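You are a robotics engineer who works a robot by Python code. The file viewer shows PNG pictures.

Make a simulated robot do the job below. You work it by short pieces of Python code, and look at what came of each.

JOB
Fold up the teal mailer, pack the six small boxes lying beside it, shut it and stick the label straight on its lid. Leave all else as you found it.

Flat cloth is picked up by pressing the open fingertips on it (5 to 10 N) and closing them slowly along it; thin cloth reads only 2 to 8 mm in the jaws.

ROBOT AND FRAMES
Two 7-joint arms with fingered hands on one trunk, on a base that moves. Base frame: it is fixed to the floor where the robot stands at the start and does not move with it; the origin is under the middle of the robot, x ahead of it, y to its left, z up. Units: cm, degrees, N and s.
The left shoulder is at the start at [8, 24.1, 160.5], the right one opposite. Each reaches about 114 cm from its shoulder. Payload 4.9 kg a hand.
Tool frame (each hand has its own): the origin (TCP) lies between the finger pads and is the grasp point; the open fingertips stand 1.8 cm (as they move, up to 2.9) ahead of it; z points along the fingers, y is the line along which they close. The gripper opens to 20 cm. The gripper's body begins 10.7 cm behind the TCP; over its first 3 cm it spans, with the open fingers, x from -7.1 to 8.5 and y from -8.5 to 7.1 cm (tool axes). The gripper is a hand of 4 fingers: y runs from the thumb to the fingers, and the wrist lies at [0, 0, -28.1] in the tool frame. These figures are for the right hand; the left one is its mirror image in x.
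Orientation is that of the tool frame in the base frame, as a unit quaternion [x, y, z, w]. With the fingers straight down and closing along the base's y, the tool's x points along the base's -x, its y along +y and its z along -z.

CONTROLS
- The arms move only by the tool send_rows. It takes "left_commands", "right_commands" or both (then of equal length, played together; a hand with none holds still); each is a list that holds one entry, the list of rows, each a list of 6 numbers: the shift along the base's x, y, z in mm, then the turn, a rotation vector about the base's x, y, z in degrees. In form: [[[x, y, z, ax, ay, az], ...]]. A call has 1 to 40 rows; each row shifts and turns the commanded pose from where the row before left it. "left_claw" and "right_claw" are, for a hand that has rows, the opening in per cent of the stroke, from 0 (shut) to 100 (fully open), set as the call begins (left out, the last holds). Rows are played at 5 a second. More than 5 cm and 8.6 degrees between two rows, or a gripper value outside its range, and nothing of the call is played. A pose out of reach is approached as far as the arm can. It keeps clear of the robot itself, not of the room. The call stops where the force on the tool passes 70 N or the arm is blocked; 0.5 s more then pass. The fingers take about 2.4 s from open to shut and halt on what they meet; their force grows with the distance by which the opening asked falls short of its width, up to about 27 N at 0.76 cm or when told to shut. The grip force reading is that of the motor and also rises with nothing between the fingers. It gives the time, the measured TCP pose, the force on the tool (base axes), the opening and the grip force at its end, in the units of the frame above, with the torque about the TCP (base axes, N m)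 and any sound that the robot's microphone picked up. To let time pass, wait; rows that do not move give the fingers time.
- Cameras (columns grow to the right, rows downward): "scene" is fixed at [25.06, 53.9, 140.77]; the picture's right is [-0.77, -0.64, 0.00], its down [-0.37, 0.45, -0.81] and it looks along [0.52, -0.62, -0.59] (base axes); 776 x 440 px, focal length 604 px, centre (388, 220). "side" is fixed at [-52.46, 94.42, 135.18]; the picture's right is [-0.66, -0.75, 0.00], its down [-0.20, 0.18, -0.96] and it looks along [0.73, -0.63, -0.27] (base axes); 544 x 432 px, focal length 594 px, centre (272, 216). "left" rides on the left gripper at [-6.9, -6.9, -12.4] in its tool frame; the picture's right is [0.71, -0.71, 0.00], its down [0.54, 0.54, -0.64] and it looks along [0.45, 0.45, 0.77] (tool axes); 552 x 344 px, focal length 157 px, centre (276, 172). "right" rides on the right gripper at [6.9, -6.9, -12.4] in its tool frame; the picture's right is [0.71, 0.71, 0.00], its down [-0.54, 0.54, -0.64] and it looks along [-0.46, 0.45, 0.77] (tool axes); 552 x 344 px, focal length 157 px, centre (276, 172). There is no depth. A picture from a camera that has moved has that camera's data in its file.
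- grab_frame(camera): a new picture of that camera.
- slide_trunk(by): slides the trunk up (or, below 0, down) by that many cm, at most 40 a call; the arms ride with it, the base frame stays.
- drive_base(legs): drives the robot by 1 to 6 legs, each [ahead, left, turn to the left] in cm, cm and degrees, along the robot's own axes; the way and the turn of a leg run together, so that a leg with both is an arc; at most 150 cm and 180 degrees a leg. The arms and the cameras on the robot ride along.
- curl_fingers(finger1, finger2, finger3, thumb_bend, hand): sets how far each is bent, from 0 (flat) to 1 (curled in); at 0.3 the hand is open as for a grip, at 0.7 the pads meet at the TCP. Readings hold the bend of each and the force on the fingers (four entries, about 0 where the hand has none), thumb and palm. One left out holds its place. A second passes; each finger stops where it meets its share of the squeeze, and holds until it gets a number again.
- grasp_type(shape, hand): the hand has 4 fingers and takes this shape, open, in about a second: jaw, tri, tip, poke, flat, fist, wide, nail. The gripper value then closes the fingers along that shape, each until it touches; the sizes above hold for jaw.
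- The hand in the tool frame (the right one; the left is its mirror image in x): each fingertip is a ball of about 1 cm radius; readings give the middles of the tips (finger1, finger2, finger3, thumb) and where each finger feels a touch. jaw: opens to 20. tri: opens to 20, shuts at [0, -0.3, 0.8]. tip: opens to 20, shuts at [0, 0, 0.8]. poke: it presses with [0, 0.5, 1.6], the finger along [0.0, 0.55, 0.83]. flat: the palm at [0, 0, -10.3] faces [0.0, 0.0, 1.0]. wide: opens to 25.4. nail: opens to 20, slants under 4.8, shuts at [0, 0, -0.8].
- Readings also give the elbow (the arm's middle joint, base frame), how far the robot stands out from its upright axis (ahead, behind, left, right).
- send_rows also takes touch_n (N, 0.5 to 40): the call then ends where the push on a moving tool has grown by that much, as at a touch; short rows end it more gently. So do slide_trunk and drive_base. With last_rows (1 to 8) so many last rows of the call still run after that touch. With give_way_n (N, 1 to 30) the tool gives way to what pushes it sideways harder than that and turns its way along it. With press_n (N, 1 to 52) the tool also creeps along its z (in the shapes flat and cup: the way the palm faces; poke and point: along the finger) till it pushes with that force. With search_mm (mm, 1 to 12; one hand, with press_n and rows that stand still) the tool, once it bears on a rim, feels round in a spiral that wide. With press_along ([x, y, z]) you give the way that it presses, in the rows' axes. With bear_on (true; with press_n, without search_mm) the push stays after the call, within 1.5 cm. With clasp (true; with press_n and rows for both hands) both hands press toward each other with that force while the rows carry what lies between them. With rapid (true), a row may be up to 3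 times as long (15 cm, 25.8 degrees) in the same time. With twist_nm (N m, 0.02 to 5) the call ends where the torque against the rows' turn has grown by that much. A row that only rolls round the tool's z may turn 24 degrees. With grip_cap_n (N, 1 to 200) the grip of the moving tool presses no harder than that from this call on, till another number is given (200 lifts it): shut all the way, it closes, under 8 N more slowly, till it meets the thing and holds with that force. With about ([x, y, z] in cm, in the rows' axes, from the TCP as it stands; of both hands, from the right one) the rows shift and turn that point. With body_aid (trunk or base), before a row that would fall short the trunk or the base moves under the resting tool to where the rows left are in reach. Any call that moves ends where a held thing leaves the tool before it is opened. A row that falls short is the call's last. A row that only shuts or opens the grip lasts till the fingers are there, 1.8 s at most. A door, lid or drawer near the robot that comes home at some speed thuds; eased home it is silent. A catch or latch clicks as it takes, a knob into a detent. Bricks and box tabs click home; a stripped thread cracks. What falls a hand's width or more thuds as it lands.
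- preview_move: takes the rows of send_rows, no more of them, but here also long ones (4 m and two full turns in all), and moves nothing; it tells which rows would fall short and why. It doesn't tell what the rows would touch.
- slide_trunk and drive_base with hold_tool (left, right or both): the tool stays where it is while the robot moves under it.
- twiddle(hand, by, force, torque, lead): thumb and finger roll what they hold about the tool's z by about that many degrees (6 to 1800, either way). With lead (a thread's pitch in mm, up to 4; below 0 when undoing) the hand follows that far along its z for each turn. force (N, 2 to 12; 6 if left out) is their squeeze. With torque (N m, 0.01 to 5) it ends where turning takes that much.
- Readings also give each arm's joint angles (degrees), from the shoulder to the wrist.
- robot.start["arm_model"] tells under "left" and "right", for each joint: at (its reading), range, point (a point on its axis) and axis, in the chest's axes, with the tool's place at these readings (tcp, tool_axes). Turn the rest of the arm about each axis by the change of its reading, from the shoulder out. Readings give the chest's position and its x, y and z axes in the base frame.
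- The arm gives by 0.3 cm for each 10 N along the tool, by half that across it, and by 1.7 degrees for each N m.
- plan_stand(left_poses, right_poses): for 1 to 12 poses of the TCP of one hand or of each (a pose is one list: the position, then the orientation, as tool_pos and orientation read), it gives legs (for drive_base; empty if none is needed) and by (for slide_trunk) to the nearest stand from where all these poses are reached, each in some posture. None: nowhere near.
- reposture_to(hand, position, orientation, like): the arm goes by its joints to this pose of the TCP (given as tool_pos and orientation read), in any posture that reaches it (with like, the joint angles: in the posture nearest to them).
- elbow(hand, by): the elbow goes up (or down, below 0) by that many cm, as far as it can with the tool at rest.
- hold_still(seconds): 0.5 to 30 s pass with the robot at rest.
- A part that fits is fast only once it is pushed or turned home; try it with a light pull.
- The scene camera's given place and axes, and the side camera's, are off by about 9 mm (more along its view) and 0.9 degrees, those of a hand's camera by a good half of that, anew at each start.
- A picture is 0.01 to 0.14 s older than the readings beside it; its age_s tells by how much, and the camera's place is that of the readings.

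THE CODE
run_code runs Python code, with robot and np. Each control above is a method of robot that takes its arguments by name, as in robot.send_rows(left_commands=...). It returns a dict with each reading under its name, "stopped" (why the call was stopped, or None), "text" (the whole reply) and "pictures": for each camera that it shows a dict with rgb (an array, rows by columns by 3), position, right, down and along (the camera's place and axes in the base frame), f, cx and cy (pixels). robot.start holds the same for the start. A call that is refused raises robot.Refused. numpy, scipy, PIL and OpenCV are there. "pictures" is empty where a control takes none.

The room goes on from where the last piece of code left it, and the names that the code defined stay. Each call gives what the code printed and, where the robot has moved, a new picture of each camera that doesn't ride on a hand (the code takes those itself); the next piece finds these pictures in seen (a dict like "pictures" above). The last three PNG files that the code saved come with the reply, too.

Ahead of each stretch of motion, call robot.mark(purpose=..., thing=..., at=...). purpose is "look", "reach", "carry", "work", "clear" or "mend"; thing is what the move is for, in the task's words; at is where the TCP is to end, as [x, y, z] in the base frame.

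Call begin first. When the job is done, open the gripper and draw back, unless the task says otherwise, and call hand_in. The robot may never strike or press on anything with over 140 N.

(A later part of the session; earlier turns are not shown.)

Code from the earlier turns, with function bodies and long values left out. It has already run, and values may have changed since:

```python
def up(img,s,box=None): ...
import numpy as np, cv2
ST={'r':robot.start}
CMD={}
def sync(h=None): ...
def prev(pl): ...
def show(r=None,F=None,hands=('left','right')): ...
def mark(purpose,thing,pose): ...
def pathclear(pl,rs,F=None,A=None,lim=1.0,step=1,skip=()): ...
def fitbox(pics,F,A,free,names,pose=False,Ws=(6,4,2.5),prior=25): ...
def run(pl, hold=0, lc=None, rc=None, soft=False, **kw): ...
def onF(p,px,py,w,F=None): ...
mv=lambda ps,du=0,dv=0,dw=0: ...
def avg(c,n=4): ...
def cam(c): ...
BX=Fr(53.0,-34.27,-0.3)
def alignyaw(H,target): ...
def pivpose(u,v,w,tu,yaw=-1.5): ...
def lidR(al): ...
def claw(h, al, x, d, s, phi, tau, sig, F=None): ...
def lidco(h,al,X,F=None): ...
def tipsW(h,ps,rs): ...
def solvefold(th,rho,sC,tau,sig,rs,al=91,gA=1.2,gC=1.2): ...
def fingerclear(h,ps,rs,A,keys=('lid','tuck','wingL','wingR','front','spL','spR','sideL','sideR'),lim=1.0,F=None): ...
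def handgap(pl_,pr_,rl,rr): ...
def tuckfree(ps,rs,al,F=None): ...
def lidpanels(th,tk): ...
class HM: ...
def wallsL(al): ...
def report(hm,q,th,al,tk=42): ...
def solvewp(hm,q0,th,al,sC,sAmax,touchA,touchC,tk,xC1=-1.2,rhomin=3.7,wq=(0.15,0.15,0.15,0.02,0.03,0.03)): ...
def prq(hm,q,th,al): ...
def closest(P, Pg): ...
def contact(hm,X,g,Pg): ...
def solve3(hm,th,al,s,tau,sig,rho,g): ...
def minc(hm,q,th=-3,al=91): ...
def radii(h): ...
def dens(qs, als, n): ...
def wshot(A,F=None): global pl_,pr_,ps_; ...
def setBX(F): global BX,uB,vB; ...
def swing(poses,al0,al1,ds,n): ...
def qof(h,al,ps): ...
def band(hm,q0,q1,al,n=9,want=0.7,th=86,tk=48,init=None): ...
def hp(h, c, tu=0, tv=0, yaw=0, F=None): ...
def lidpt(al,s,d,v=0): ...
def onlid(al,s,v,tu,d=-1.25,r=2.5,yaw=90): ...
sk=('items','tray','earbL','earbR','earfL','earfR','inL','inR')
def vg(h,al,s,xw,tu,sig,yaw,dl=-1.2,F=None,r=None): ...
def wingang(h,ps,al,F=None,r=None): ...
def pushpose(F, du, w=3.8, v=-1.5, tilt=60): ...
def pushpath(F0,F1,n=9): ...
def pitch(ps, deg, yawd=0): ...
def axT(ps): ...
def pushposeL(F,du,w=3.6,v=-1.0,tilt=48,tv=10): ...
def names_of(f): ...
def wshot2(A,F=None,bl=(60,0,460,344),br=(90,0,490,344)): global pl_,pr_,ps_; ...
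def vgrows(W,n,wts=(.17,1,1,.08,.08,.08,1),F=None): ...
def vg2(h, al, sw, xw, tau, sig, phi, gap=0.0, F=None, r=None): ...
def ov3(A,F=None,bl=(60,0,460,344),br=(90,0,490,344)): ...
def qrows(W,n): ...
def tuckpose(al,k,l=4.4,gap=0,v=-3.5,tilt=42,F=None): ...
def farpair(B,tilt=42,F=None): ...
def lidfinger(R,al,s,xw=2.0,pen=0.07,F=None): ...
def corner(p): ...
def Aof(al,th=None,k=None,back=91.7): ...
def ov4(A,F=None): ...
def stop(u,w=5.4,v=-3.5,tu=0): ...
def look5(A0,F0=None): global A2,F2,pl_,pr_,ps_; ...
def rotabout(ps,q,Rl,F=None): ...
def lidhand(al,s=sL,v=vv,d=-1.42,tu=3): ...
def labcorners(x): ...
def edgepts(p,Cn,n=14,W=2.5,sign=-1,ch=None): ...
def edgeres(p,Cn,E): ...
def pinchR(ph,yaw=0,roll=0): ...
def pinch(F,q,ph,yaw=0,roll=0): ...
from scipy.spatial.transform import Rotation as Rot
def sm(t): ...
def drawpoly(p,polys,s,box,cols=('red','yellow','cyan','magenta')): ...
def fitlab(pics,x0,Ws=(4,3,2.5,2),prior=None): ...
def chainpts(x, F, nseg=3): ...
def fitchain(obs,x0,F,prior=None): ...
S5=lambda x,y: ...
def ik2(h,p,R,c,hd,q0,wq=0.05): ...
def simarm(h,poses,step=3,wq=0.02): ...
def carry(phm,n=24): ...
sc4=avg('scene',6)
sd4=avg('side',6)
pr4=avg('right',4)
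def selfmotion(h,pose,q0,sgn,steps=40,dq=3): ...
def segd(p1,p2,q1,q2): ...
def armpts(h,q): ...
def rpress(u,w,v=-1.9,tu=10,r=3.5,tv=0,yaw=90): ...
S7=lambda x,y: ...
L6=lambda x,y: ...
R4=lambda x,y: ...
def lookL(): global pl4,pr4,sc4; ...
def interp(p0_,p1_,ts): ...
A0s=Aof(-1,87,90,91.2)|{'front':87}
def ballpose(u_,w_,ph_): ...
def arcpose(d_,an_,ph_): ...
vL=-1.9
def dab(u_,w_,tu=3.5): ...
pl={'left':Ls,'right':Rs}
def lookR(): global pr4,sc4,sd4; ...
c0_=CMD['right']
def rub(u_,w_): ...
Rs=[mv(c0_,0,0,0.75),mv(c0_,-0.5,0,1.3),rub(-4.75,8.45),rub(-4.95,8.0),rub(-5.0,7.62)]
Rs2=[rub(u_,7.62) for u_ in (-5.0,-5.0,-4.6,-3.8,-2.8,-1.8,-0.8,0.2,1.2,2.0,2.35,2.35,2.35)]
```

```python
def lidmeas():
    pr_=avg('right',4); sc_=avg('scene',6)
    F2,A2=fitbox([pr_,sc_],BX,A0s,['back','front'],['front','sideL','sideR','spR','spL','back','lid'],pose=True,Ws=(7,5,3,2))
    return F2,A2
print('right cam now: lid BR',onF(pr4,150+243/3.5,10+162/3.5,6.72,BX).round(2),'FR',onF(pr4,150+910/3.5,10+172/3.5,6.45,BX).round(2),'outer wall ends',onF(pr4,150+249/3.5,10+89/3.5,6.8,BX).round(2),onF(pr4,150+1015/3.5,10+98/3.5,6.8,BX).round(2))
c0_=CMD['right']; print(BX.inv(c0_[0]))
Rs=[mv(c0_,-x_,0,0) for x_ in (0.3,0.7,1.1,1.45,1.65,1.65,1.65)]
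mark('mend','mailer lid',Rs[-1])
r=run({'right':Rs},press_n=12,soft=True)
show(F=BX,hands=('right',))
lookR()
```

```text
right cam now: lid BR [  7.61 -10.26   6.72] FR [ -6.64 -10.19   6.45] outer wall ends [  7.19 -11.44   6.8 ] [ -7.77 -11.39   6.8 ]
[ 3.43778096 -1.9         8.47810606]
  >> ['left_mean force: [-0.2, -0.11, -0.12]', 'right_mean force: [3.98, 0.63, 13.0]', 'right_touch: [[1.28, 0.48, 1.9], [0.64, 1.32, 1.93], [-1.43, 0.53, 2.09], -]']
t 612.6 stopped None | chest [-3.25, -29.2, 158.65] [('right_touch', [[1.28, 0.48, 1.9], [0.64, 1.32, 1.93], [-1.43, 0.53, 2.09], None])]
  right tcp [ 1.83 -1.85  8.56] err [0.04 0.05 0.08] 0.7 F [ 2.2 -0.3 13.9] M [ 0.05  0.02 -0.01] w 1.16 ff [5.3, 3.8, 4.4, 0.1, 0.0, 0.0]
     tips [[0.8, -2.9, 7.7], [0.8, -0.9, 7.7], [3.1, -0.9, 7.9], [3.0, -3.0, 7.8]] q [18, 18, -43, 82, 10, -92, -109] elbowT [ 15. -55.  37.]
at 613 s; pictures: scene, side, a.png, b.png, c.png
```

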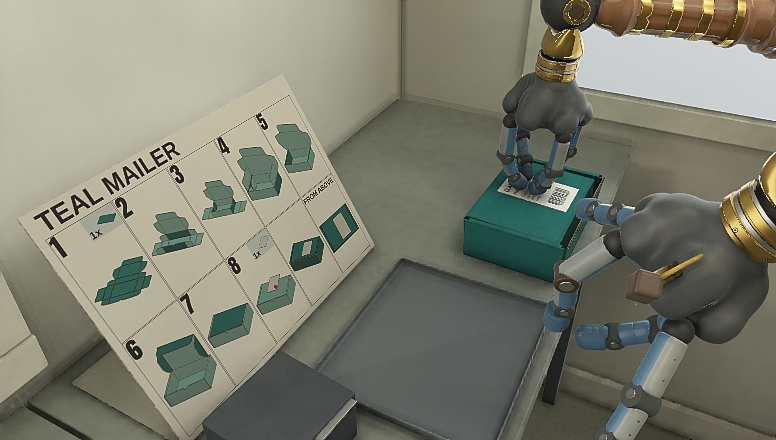

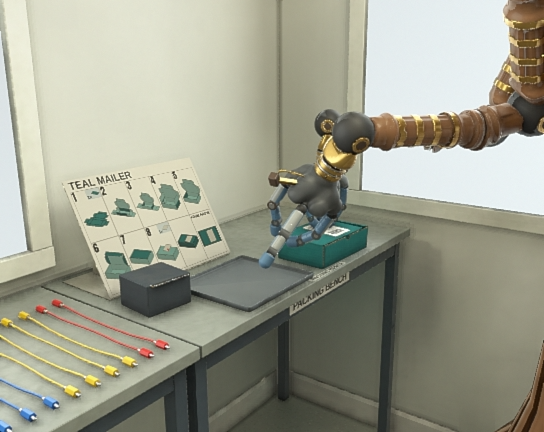

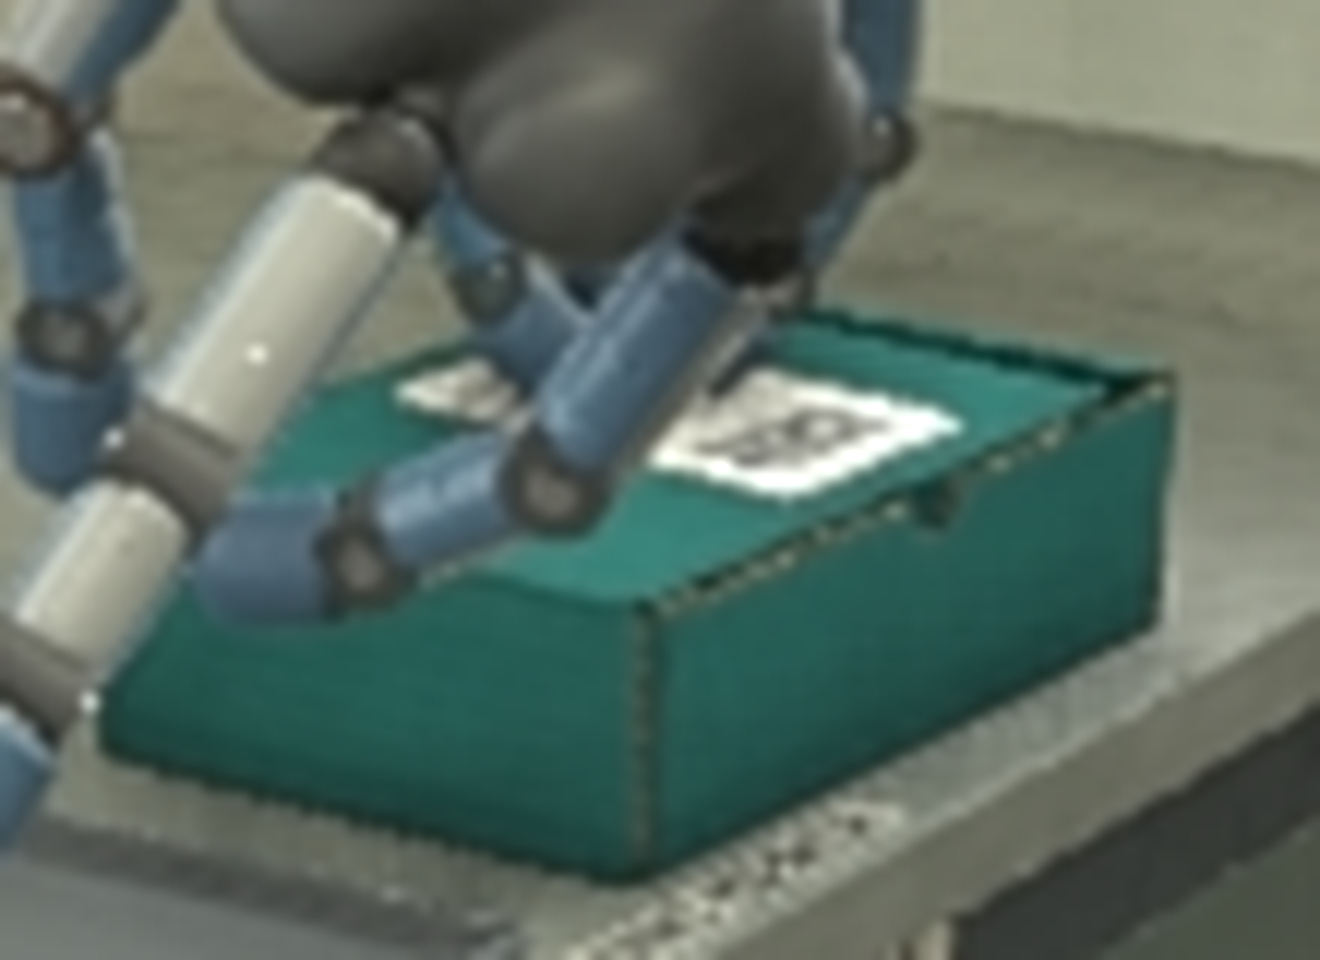

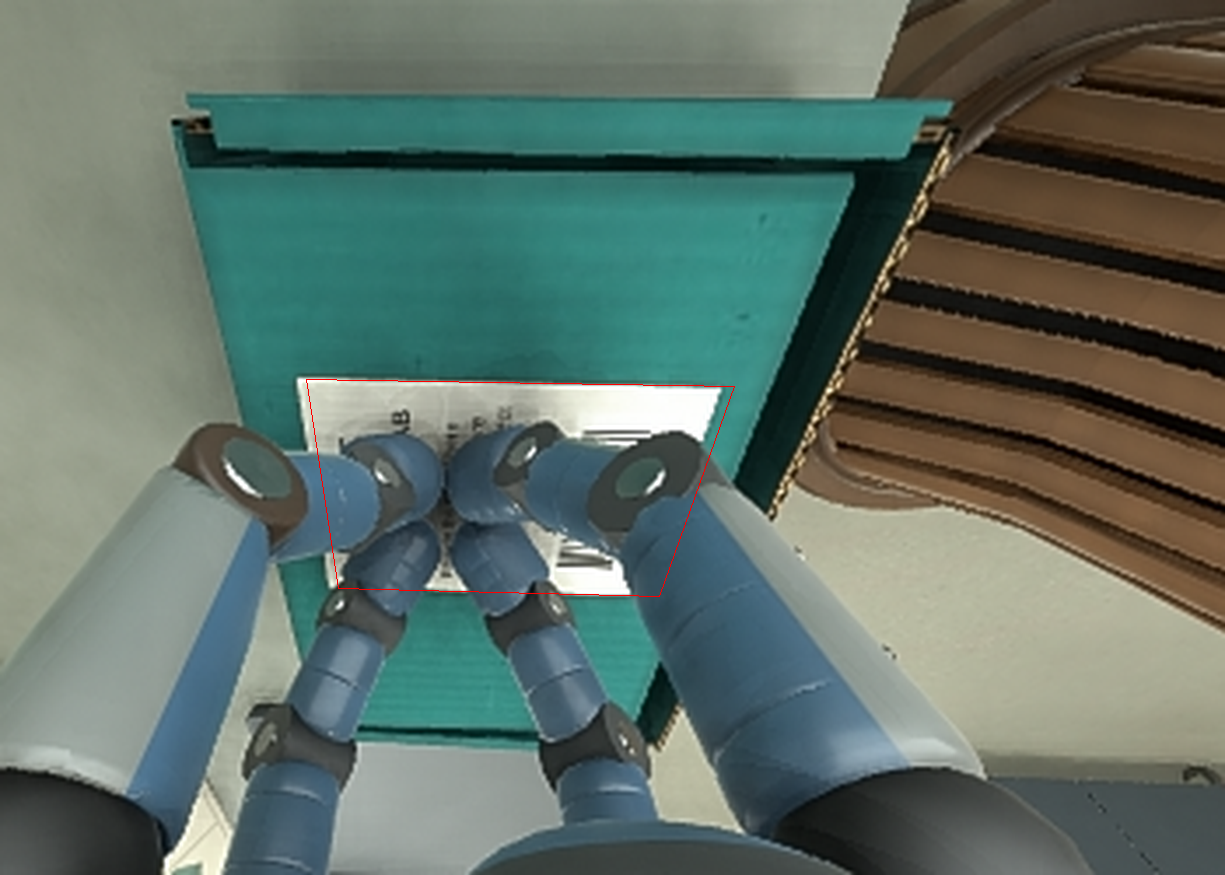

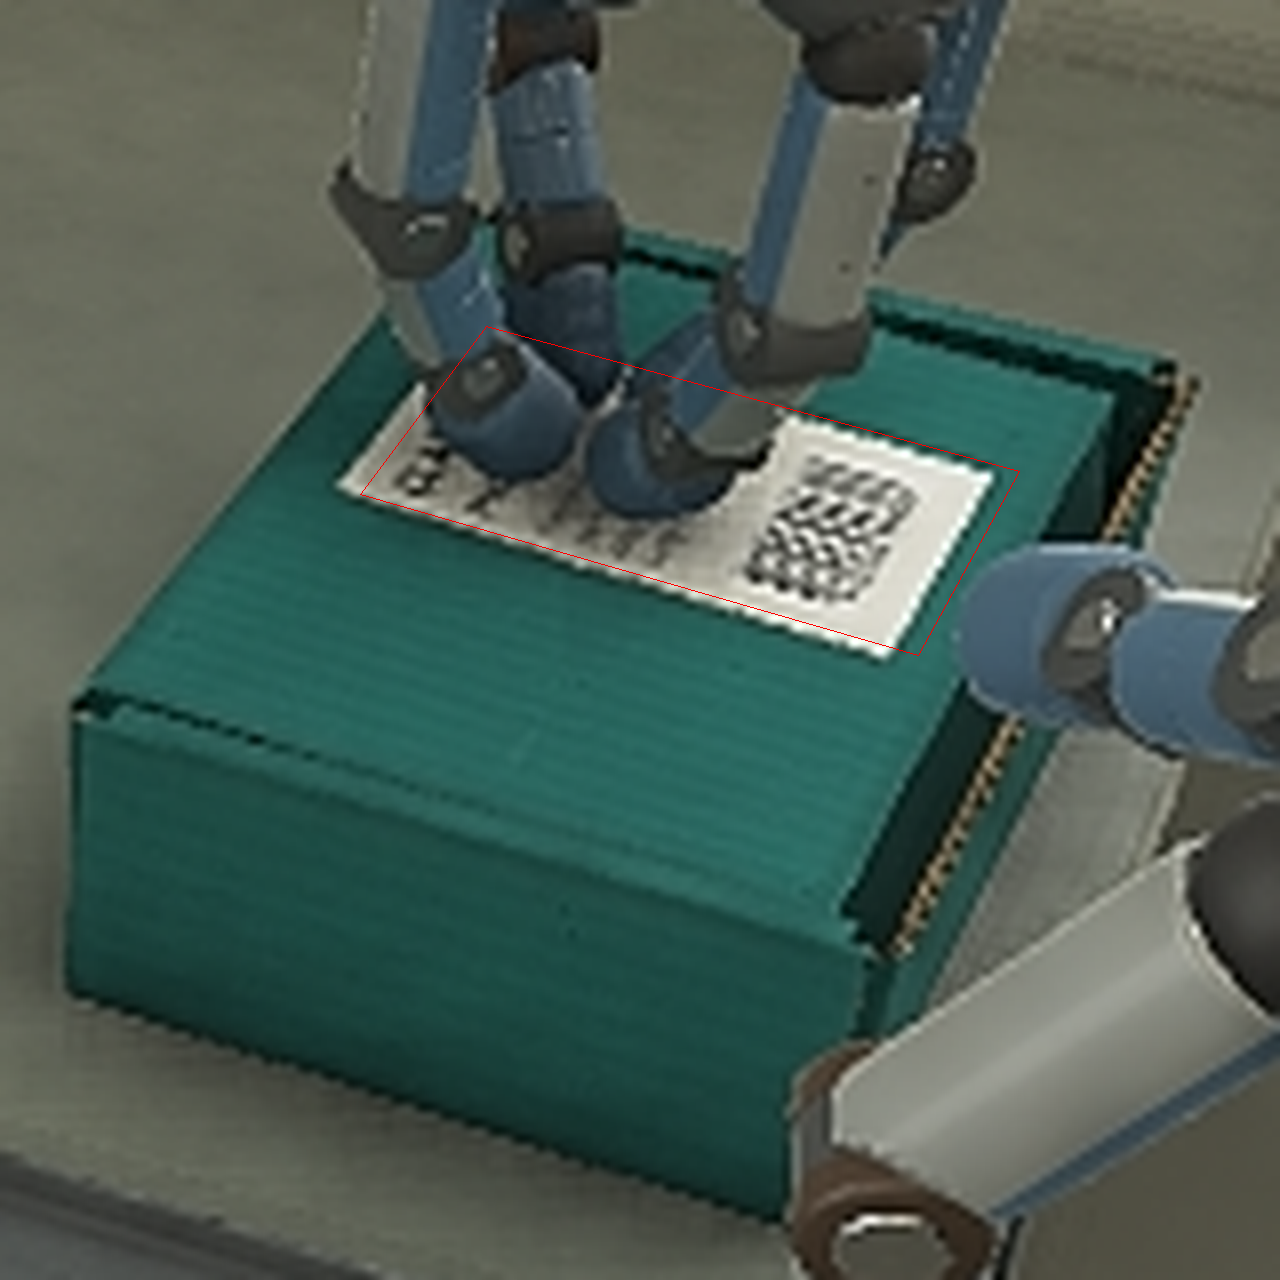

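```python
Ftop,Atop=lidmeas()
sync('right')
def sq(w_,u_=-0.15): return hp('right',[u_,0,w_],0,0,135)
print((BX.R.T@sq(5)[1]).round(2))
c0_=CMD['right']
UP=sq(10.5)
n=8; Rs=[]
for t in np.linspace(0,1,n+1)[1:]:
    s=sm(t)*0.6+0.4*t
    p,Rm_=interp(c0_,UP,[s])[0]; p=p.copy(); p[2]=c0_[0][2]+(UP[0][2]-c0_[0][2])*(1-(1-t)**3)
    Rs.append((p,Rm_))
print(np.round([np.degrees(Rot.from_matrix(b[1]@a[1].T).magnitude()) for a,b in zip([c0_]+Rs,Rs)],1))
DN=[sq(w_) for w_ in (9.8,8.4,6.8,5.5,4.9,4.8)]
simarm('right',Rs+DN,step=4)
prev({'right':Rs+DN})
Anow=Aof(-1,87,90,86)|{'front':86.5}
pathclear({'right':DN},{'left':[14.4,1.65,14.4,1.5],'right':[11,11,11,11]},BX,Anow,lim=2.5,skip=sk)
```

```text
fit {'back': (89.3, 0.6), 'front': (85.6, 1.3), 'a': (53.5, 0.1), 'b': (-36.2, 0.0), 'h': (-1.8, 0.1)} 121 0.56
[[-0. -1.  0.]
 [-1.  0.  0.]
 [ 0.  0. -1.]]
[3.4 5.3 6.6 7.2 7.2 6.6 5.3 3.4]
[ 55. -38.   9.] [  19.   18.  -43.   83.   11.  -93. -112.] 0.0 elbow [ 15. -54.  37.] wrist [ 53. -38.  37.]
[ 54. -37.  11.] [  21.   20.  -48.   85.   14.  -97. -136.] 0.0 elbow [ 16. -55.  38.] wrist [ 53. -37.  39.]
[ 53. -36.  11.] [  22.   21.  -51.   84.   16.  -97. -149.] 0.0 elbow [ 16. -56.  38.] wrist [ 53. -36.  39.]
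[ 53. -36.   6.] [  21.   20.  -52.   77.   16.  -90. -149.] 0.0 elbow [ 16. -55.  38.] wrist [ 53. -36.  34.]
[ 53. -36.   6.] [  21.   20.  -52.   77.   16.  -90. -149.] 0.0 elbow [ 16. -55.  38.] wrist [ 53. -36.  34.]
preview 14 rows: every row is in reach
right fingertips at the last pose, as now bent (base frame): [[59.5, -25.8, 84.2], [57.8, -24.7, 84.2], [59.1, -22.7, 84.2], [60.8, -24.0, 84.2]]
0 r {'lid': (2.3, 'f1tip'), 'wingL': (2.3, 'f3tip'), 'wingR': (2.3, 'f1tip'), 'sideL': (2.1, 'f3tip'), 'spL': (2.0, 'f3tip'), 'sideR': (2.1, 'f1tip'), 'spR': (2.0, 'f1tip')}
1 r {'back': (2.4, 'thtip'), 'lid': (0.9, 'f1tip'), 'wingL': (0.9, 'f3tip'), 'wingR': (0.9, 'f1tip'), 'sideL': (0.7, 'f3tip'), 'spL': (0.6, 'f3tip'), 'sideR': (0.7, 'f1tip'), 'spR': (0.6, 'f1tip')}
2 r {'back': (1.9, 'thdist'), 'lid': (-0.4, 'f1tip'), 'wingL': (-0.4, 'f3tip'), 'wingR': (-0.4, 'f1tip'), 'front': (2.2, 'f2dist'), 'sideL': (-0.6, 'f3tip'), 'spL': (-1.0, 'f3tip'), 'sideR': (-0.6, 'f1tip'), 'spR': (-1.0, 'f1tip')}
3 r {'back': (1.6, 'thdist'), 'lid': (-0.6, 'f1dist'), 'wingL': (-0.7, 'f3dist'), 'wingR': (-0.7, 'f1dist'), 'front': (2.0, 'f2dist'), 'sideL': (-0.6, 'f3tip'), 'spL': (-1.0, 'f3dist'), 'sideR': (-0.6, 'f1tip'), 'spR': (-1.0, 'f1dist')}
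4 r {'back': (1.5, 'thdist'), 'lid': (-0.7, 'f1dist'), 'wingL': (-0.8, 'f3dist'), 'wingR': (-0.8, 'f1dist'), 'front': (1.9, 'f2dist'), 'sideL': (-0.6, 'f3tip'), 'spL': (-0.8, 'f3dist'), 'sideR': (-0.6, 'f1tip'), 'spR': (-0.8, 'f1dist')}
5 r {'back': (1.5, 'thdist'), 'lid': (-0.7, 'f1dist'), 'wingL': (-0.8, 'f3dist'), 'wingR': (-0.8, 'f1dist'), 'front': (1.8, 'f2mid'), 'sideL': (-0.6, 'f3tip'), 'spL': (-0.9, 'f3dist'), 'sideR': (-0.6, 'f1tip'), 'spR': (-0.9, 'f1dist')}
at 613 s; pictures: scene, side
```

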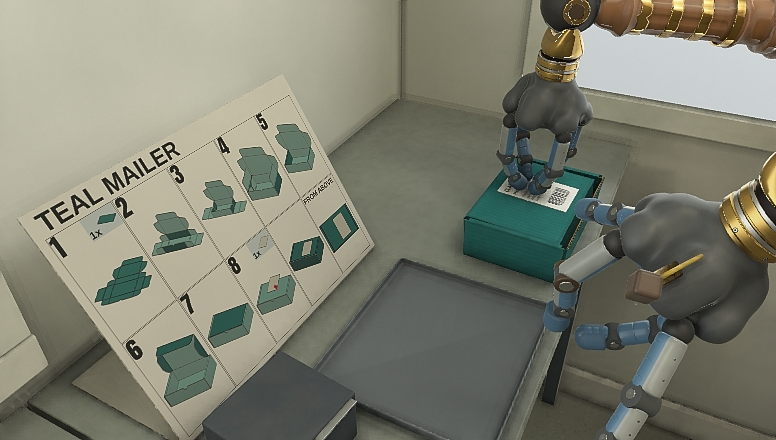

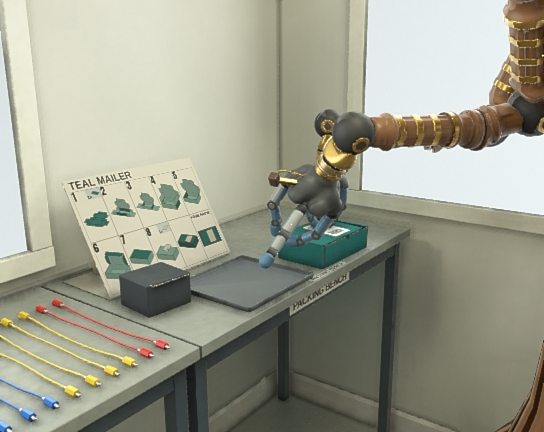

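```python
mark('mend','mailer',DN[-1])
r=run({'right':Rs},rc=100,soft=True)
r=robot.grasp_type(shape='tip',hand='right'); ST['r']=r
print(r['right_fingertips'],r['right_grip_width'])
show(F=BX,hands=('right',))
sc4=avg('scene',6); pr4=avg('right',4)
up(pr4['rgb'],2.5).save('/tmp/b.png'); up(sc4['rgb'],7,(440,120,630,290)).save('/tmp/c.png')
F2,A2=fitbox([pr4,sc4],BX,Anow,['back','front'],['front','sideL','sideR','spR','spL','back','lid'],pose=True,Ws=(5,3,2))
```

```text
[[14.19, 0.0, -1.03], [0.04, 11.02, 0.8], [-14.31, 0.01, -1.12], [-0.04, -10.99, 0.72]] 20.0
t 615.7 stopped None | chest [-3.22, -29.19, 158.79] []
  right tcp [-0.34  0.07 10.75] err [-0.19  0.07 -0.55] 0.5 F [-0.2  0.3 -0.4] M [ 0.05 -0.02  0.02] w 20.0 ff [0.1, 0.0, 0.0, 0.0, 0.0, 0.0]
     tips [[-0.3, -14.1, 11.8], [-11.4, 0.0, 10.0], [-0.3, 14.4, 11.9], [10.6, 0.1, 9.9]] q [22, 20, -51, 85, 16, -98, -149] elbowT [ 16. -55.  38.]
fit {'back': (92.0, 0.4), 'front': (83.4, 1.0), 'a': (53.9, 0.0), 'b': (-36.3, 0.0), 'h': (-1.4, 0.2)} 131 0.29
at 616 s; pictures: scene, side, b.png, c.png
```

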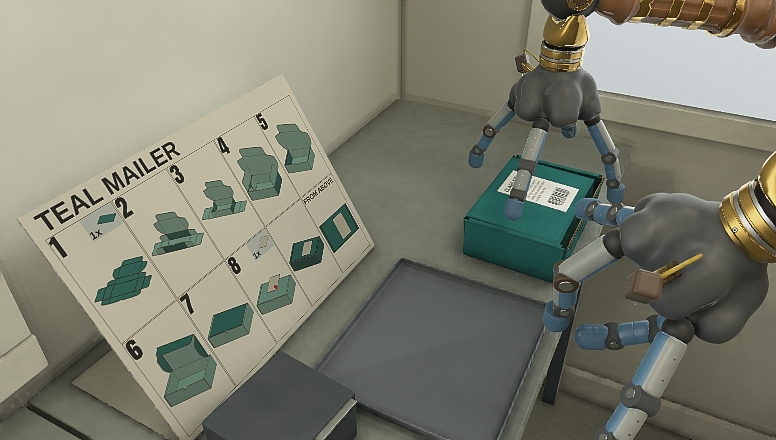

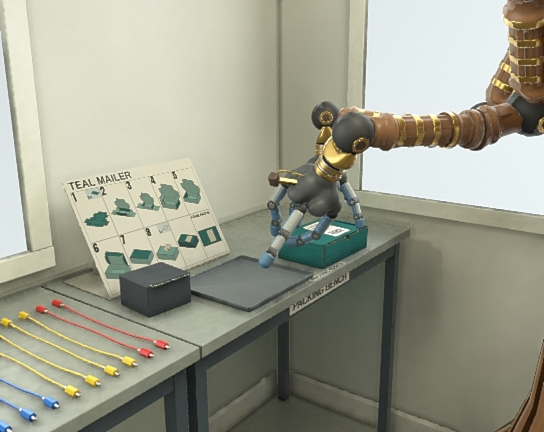

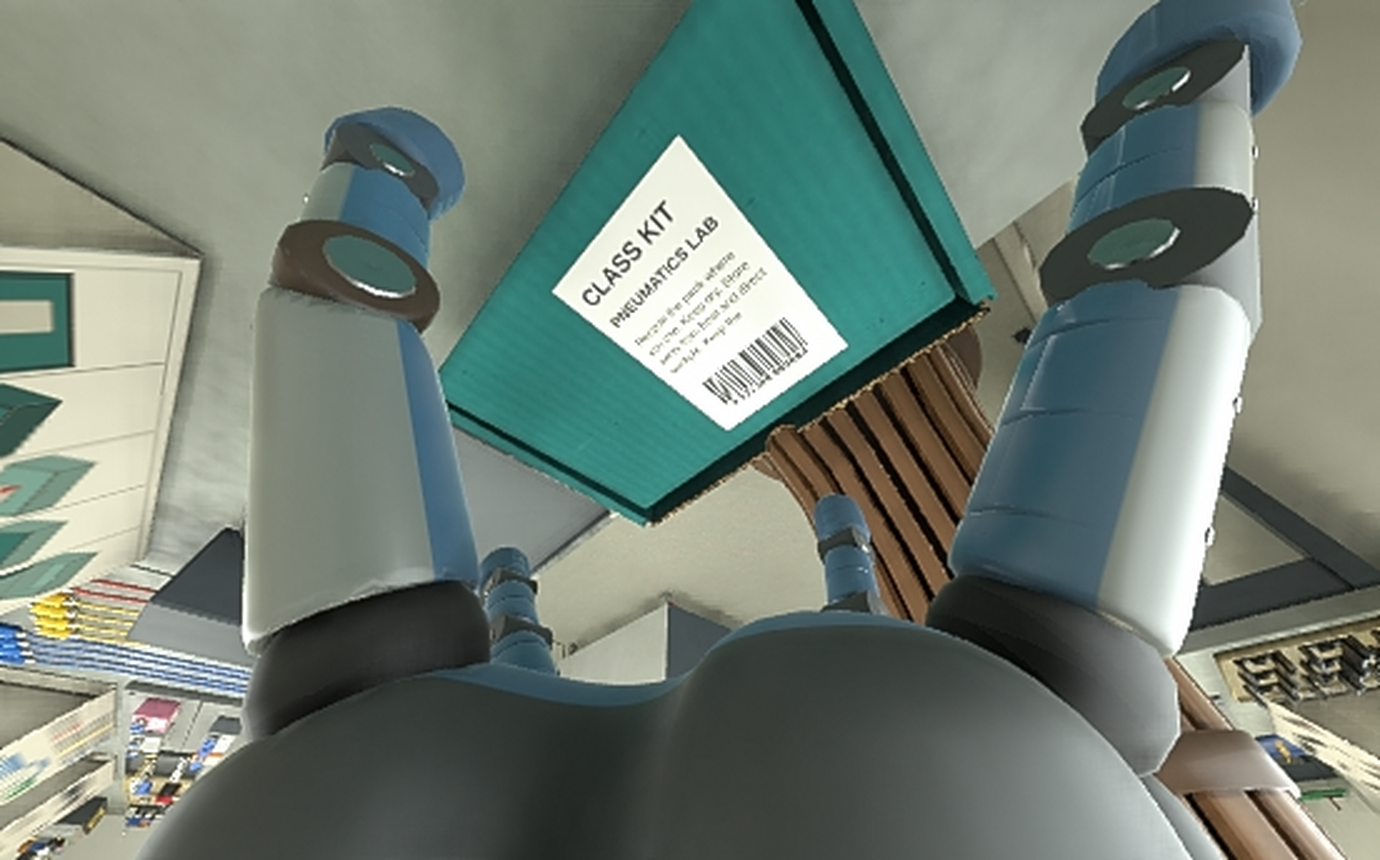

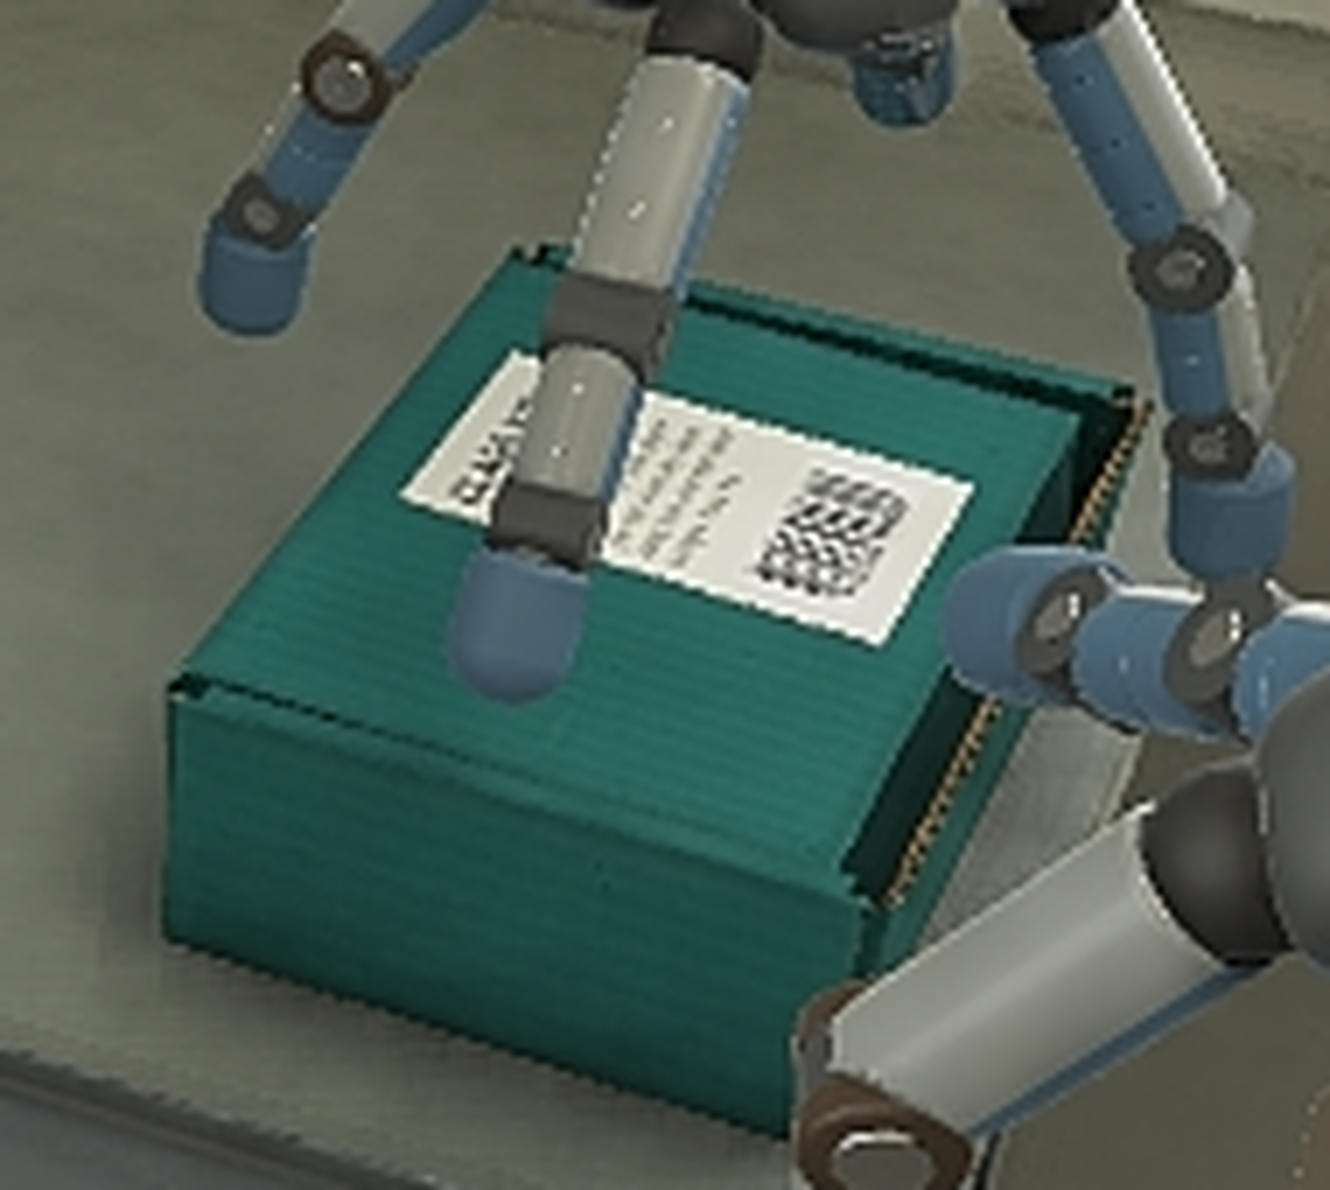

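```python
sync('right')
DN=[sq(w_,-0.05) for w_ in (9.3,8.0,6.6,5.5,5.0,4.9)]
mark('mend','mailer',DN[-1])
r=run({'right':DN},soft=True,rc=92)
show(F=BX,hands=('right',))
assert not r['stopped'] and max(r['right_finger forces'])<1
r=run({'right':[DN[-1]]*3},rc=71,grip_cap_n=12,soft=True)
print(r['right_fingertips'],r['right_grip_width'],r['right_grasp_force'])
show(F=BX,hands=('right',))
sc4=avg('scene',6); pr4=avg('right',4)
up(pr4['rgb'],2.5).save('/tmp/b.png'); up(sc4['rgb'],7,(440,120,630,290)).save('/tmp/c.png')
```

```text
t 617.3 stopped None | chest [-3.22, -29.2, 158.79] []
  right tcp [-0.06 -0.18  5.7 ] err [-0.01 -0.18  0.  ] 0.6 F [ 0.7 -0.   0.4] M [-0.02  0.01 -0.01] w 18.07 ff [0.0, 0.0, 0.0, 0.0, 0.1, 0.1]
     tips [[0.0, -14.4, 6.8], [-10.3, -0.3, 4.8], [-0.2, 14.3, 7.0], [10.1, -0.1, 5.0]] q [21, 20, -51, 78, 15, -90, -150] elbowT [ 16. -55.  38.]
  >> ['left_mean force: [-0.07, 0.23, 0.0]', 'right_mean force: [-0.3, 0.01, 0.3]', 'right_touch: [[11.25, -0.01, -0.87], [0.05, 7.18, 0.91], [-12.0, -0.06, -0.91], [-0.06, -7.92, 0.75]]']
[[12.94, -0.05, 0.0], [-0.05, 7.87, 0.78], [-13.35, 0.04, -0.26], [0.07, -8.54, 0.85]] 14.32 5.9
t 619.3 stopped None | chest [-3.23, -29.18, 158.8] [('right_touch', [[11.25, -0.01, -0.87], [0.05, 7.18, 0.91], [-12.0, -0.06, -0.91], [-0.06, -7.92, 0.75]])]
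  right tcp [-0.03 -0.17  5.75] err [ 0.02 -0.17  0.05] 0.5 F [1.  0.8 2. ] M [-0.22 -0.06  0.  ] w 14.32 ff [4.1, 7.5, 4.7, 0.0, 7.8, 0.0]
     tips [[0.1, -13.1, 5.8], [-7.9, -0.2, 4.9], [-0.2, 13.2, 5.9], [8.5, -0.2, 4.9]] q [21, 20, -51, 78, 15, -90, -150] elbowT [ 16. -55.  38.]
at 619 s; pictures: scene, side, b.png, c.png
```

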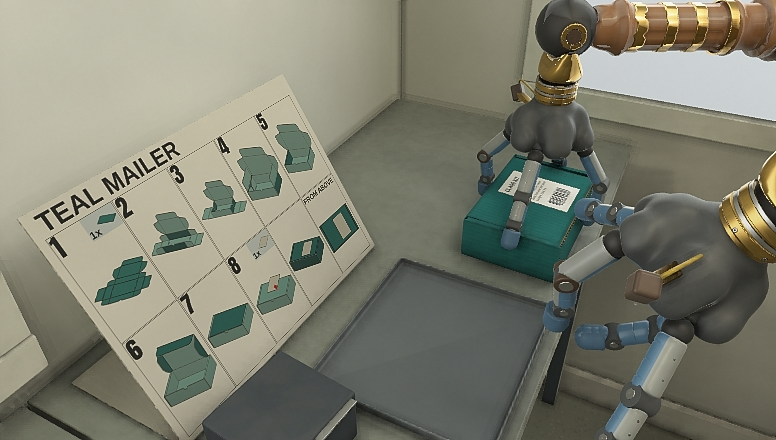

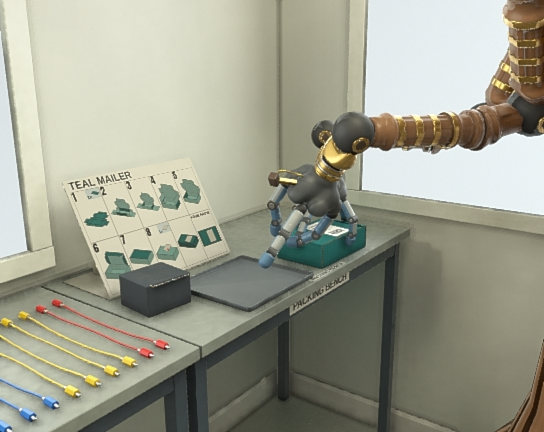

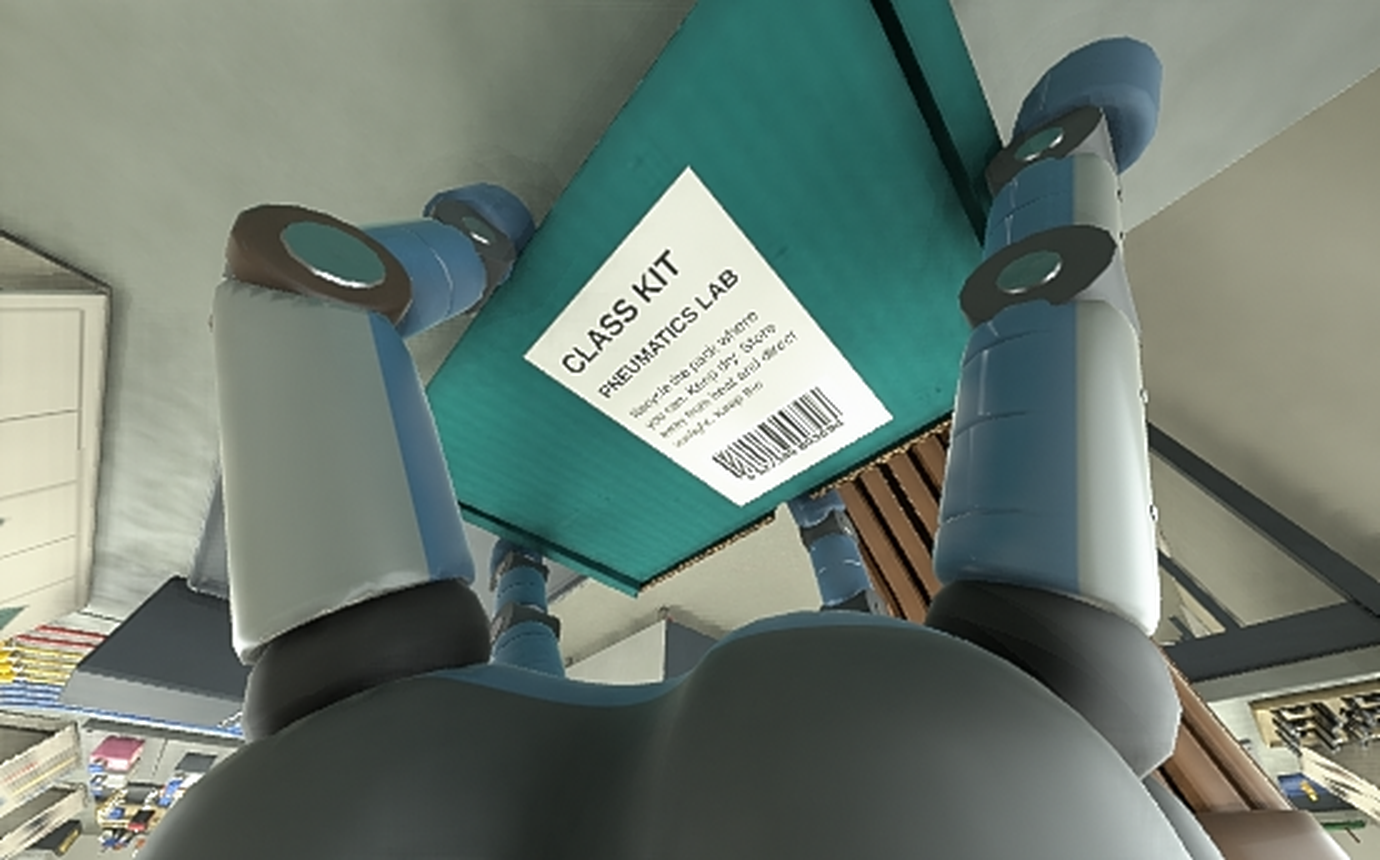

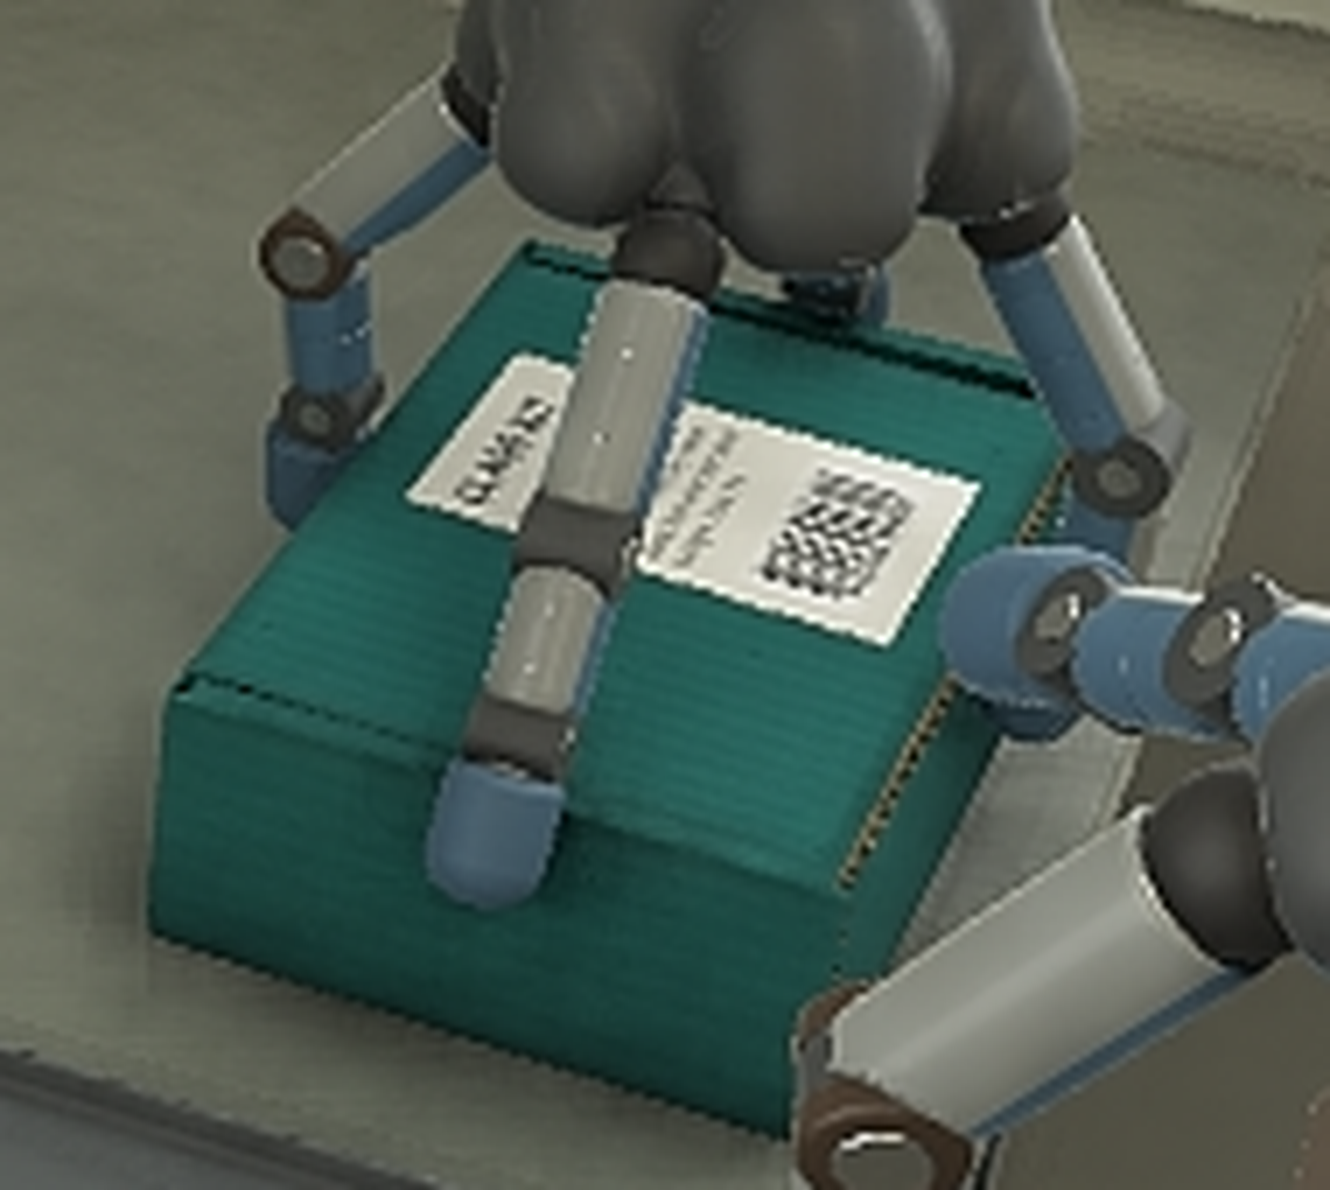

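```python
mark('clear','mailer',sq(20))
r=run({'right':[CMD['right']]},rc=100,grip_cap_n=200,soft=True)
print(r['right_fingertips'],r['right_grip_width'],r['right_finger forces'],r.get('right_touch'))
show(F=BX,hands=('right',))
sc4=avg('scene',6); pr4=avg('right',4)
up(pr4['rgb'],2.5).save('/tmp/b.png'); up(sc4['rgb'],7,(440,120,630,290)).save('/tmp/c.png')
```

```text
>> ['left_mean force: [-0.08, 0.14, 0.07]', 'right_mean force: [0.21, 0.19, 0.57]', 'right_touch: [-, -, [-12.06, 0.03, -0.98], -]']
[[14.6, -0.01, -1.25], [-0.04, 11.01, 0.76], [-13.63, -0.04, -0.66], [0.04, -10.91, 0.75]] 19.94 [0.0, 0.0, 0.5, 0.0, 0.0, 0.0] [None, None, [-12.06, 0.03, -0.98], None]
t 621.4 stopped None | chest [-3.22, -29.19, 158.8] [('right_touch', [None, None, [-12.06, 0.03, -0.98], None])]
  right tcp [-0.04 -0.17  5.72] err [ 0.01 -0.17  0.02] 0.4 F [0.  0.1 0.4] M [ 0.03  0.   -0.02] w 19.94 ff [0.0, 0.0, 0.5, 0.0, 0.0, 0.0]
     tips [[0.1, -14.8, 7.0], [-11.1, -0.2, 4.9], [-0.1, 13.5, 6.4], [10.9, -0.1, 5.0]] q [21, 20, -51, 78, 15, -90, -150] elbowT [ 16. -55.  38.]
at 621 s; pictures: scene, side, b.png, c.png
```

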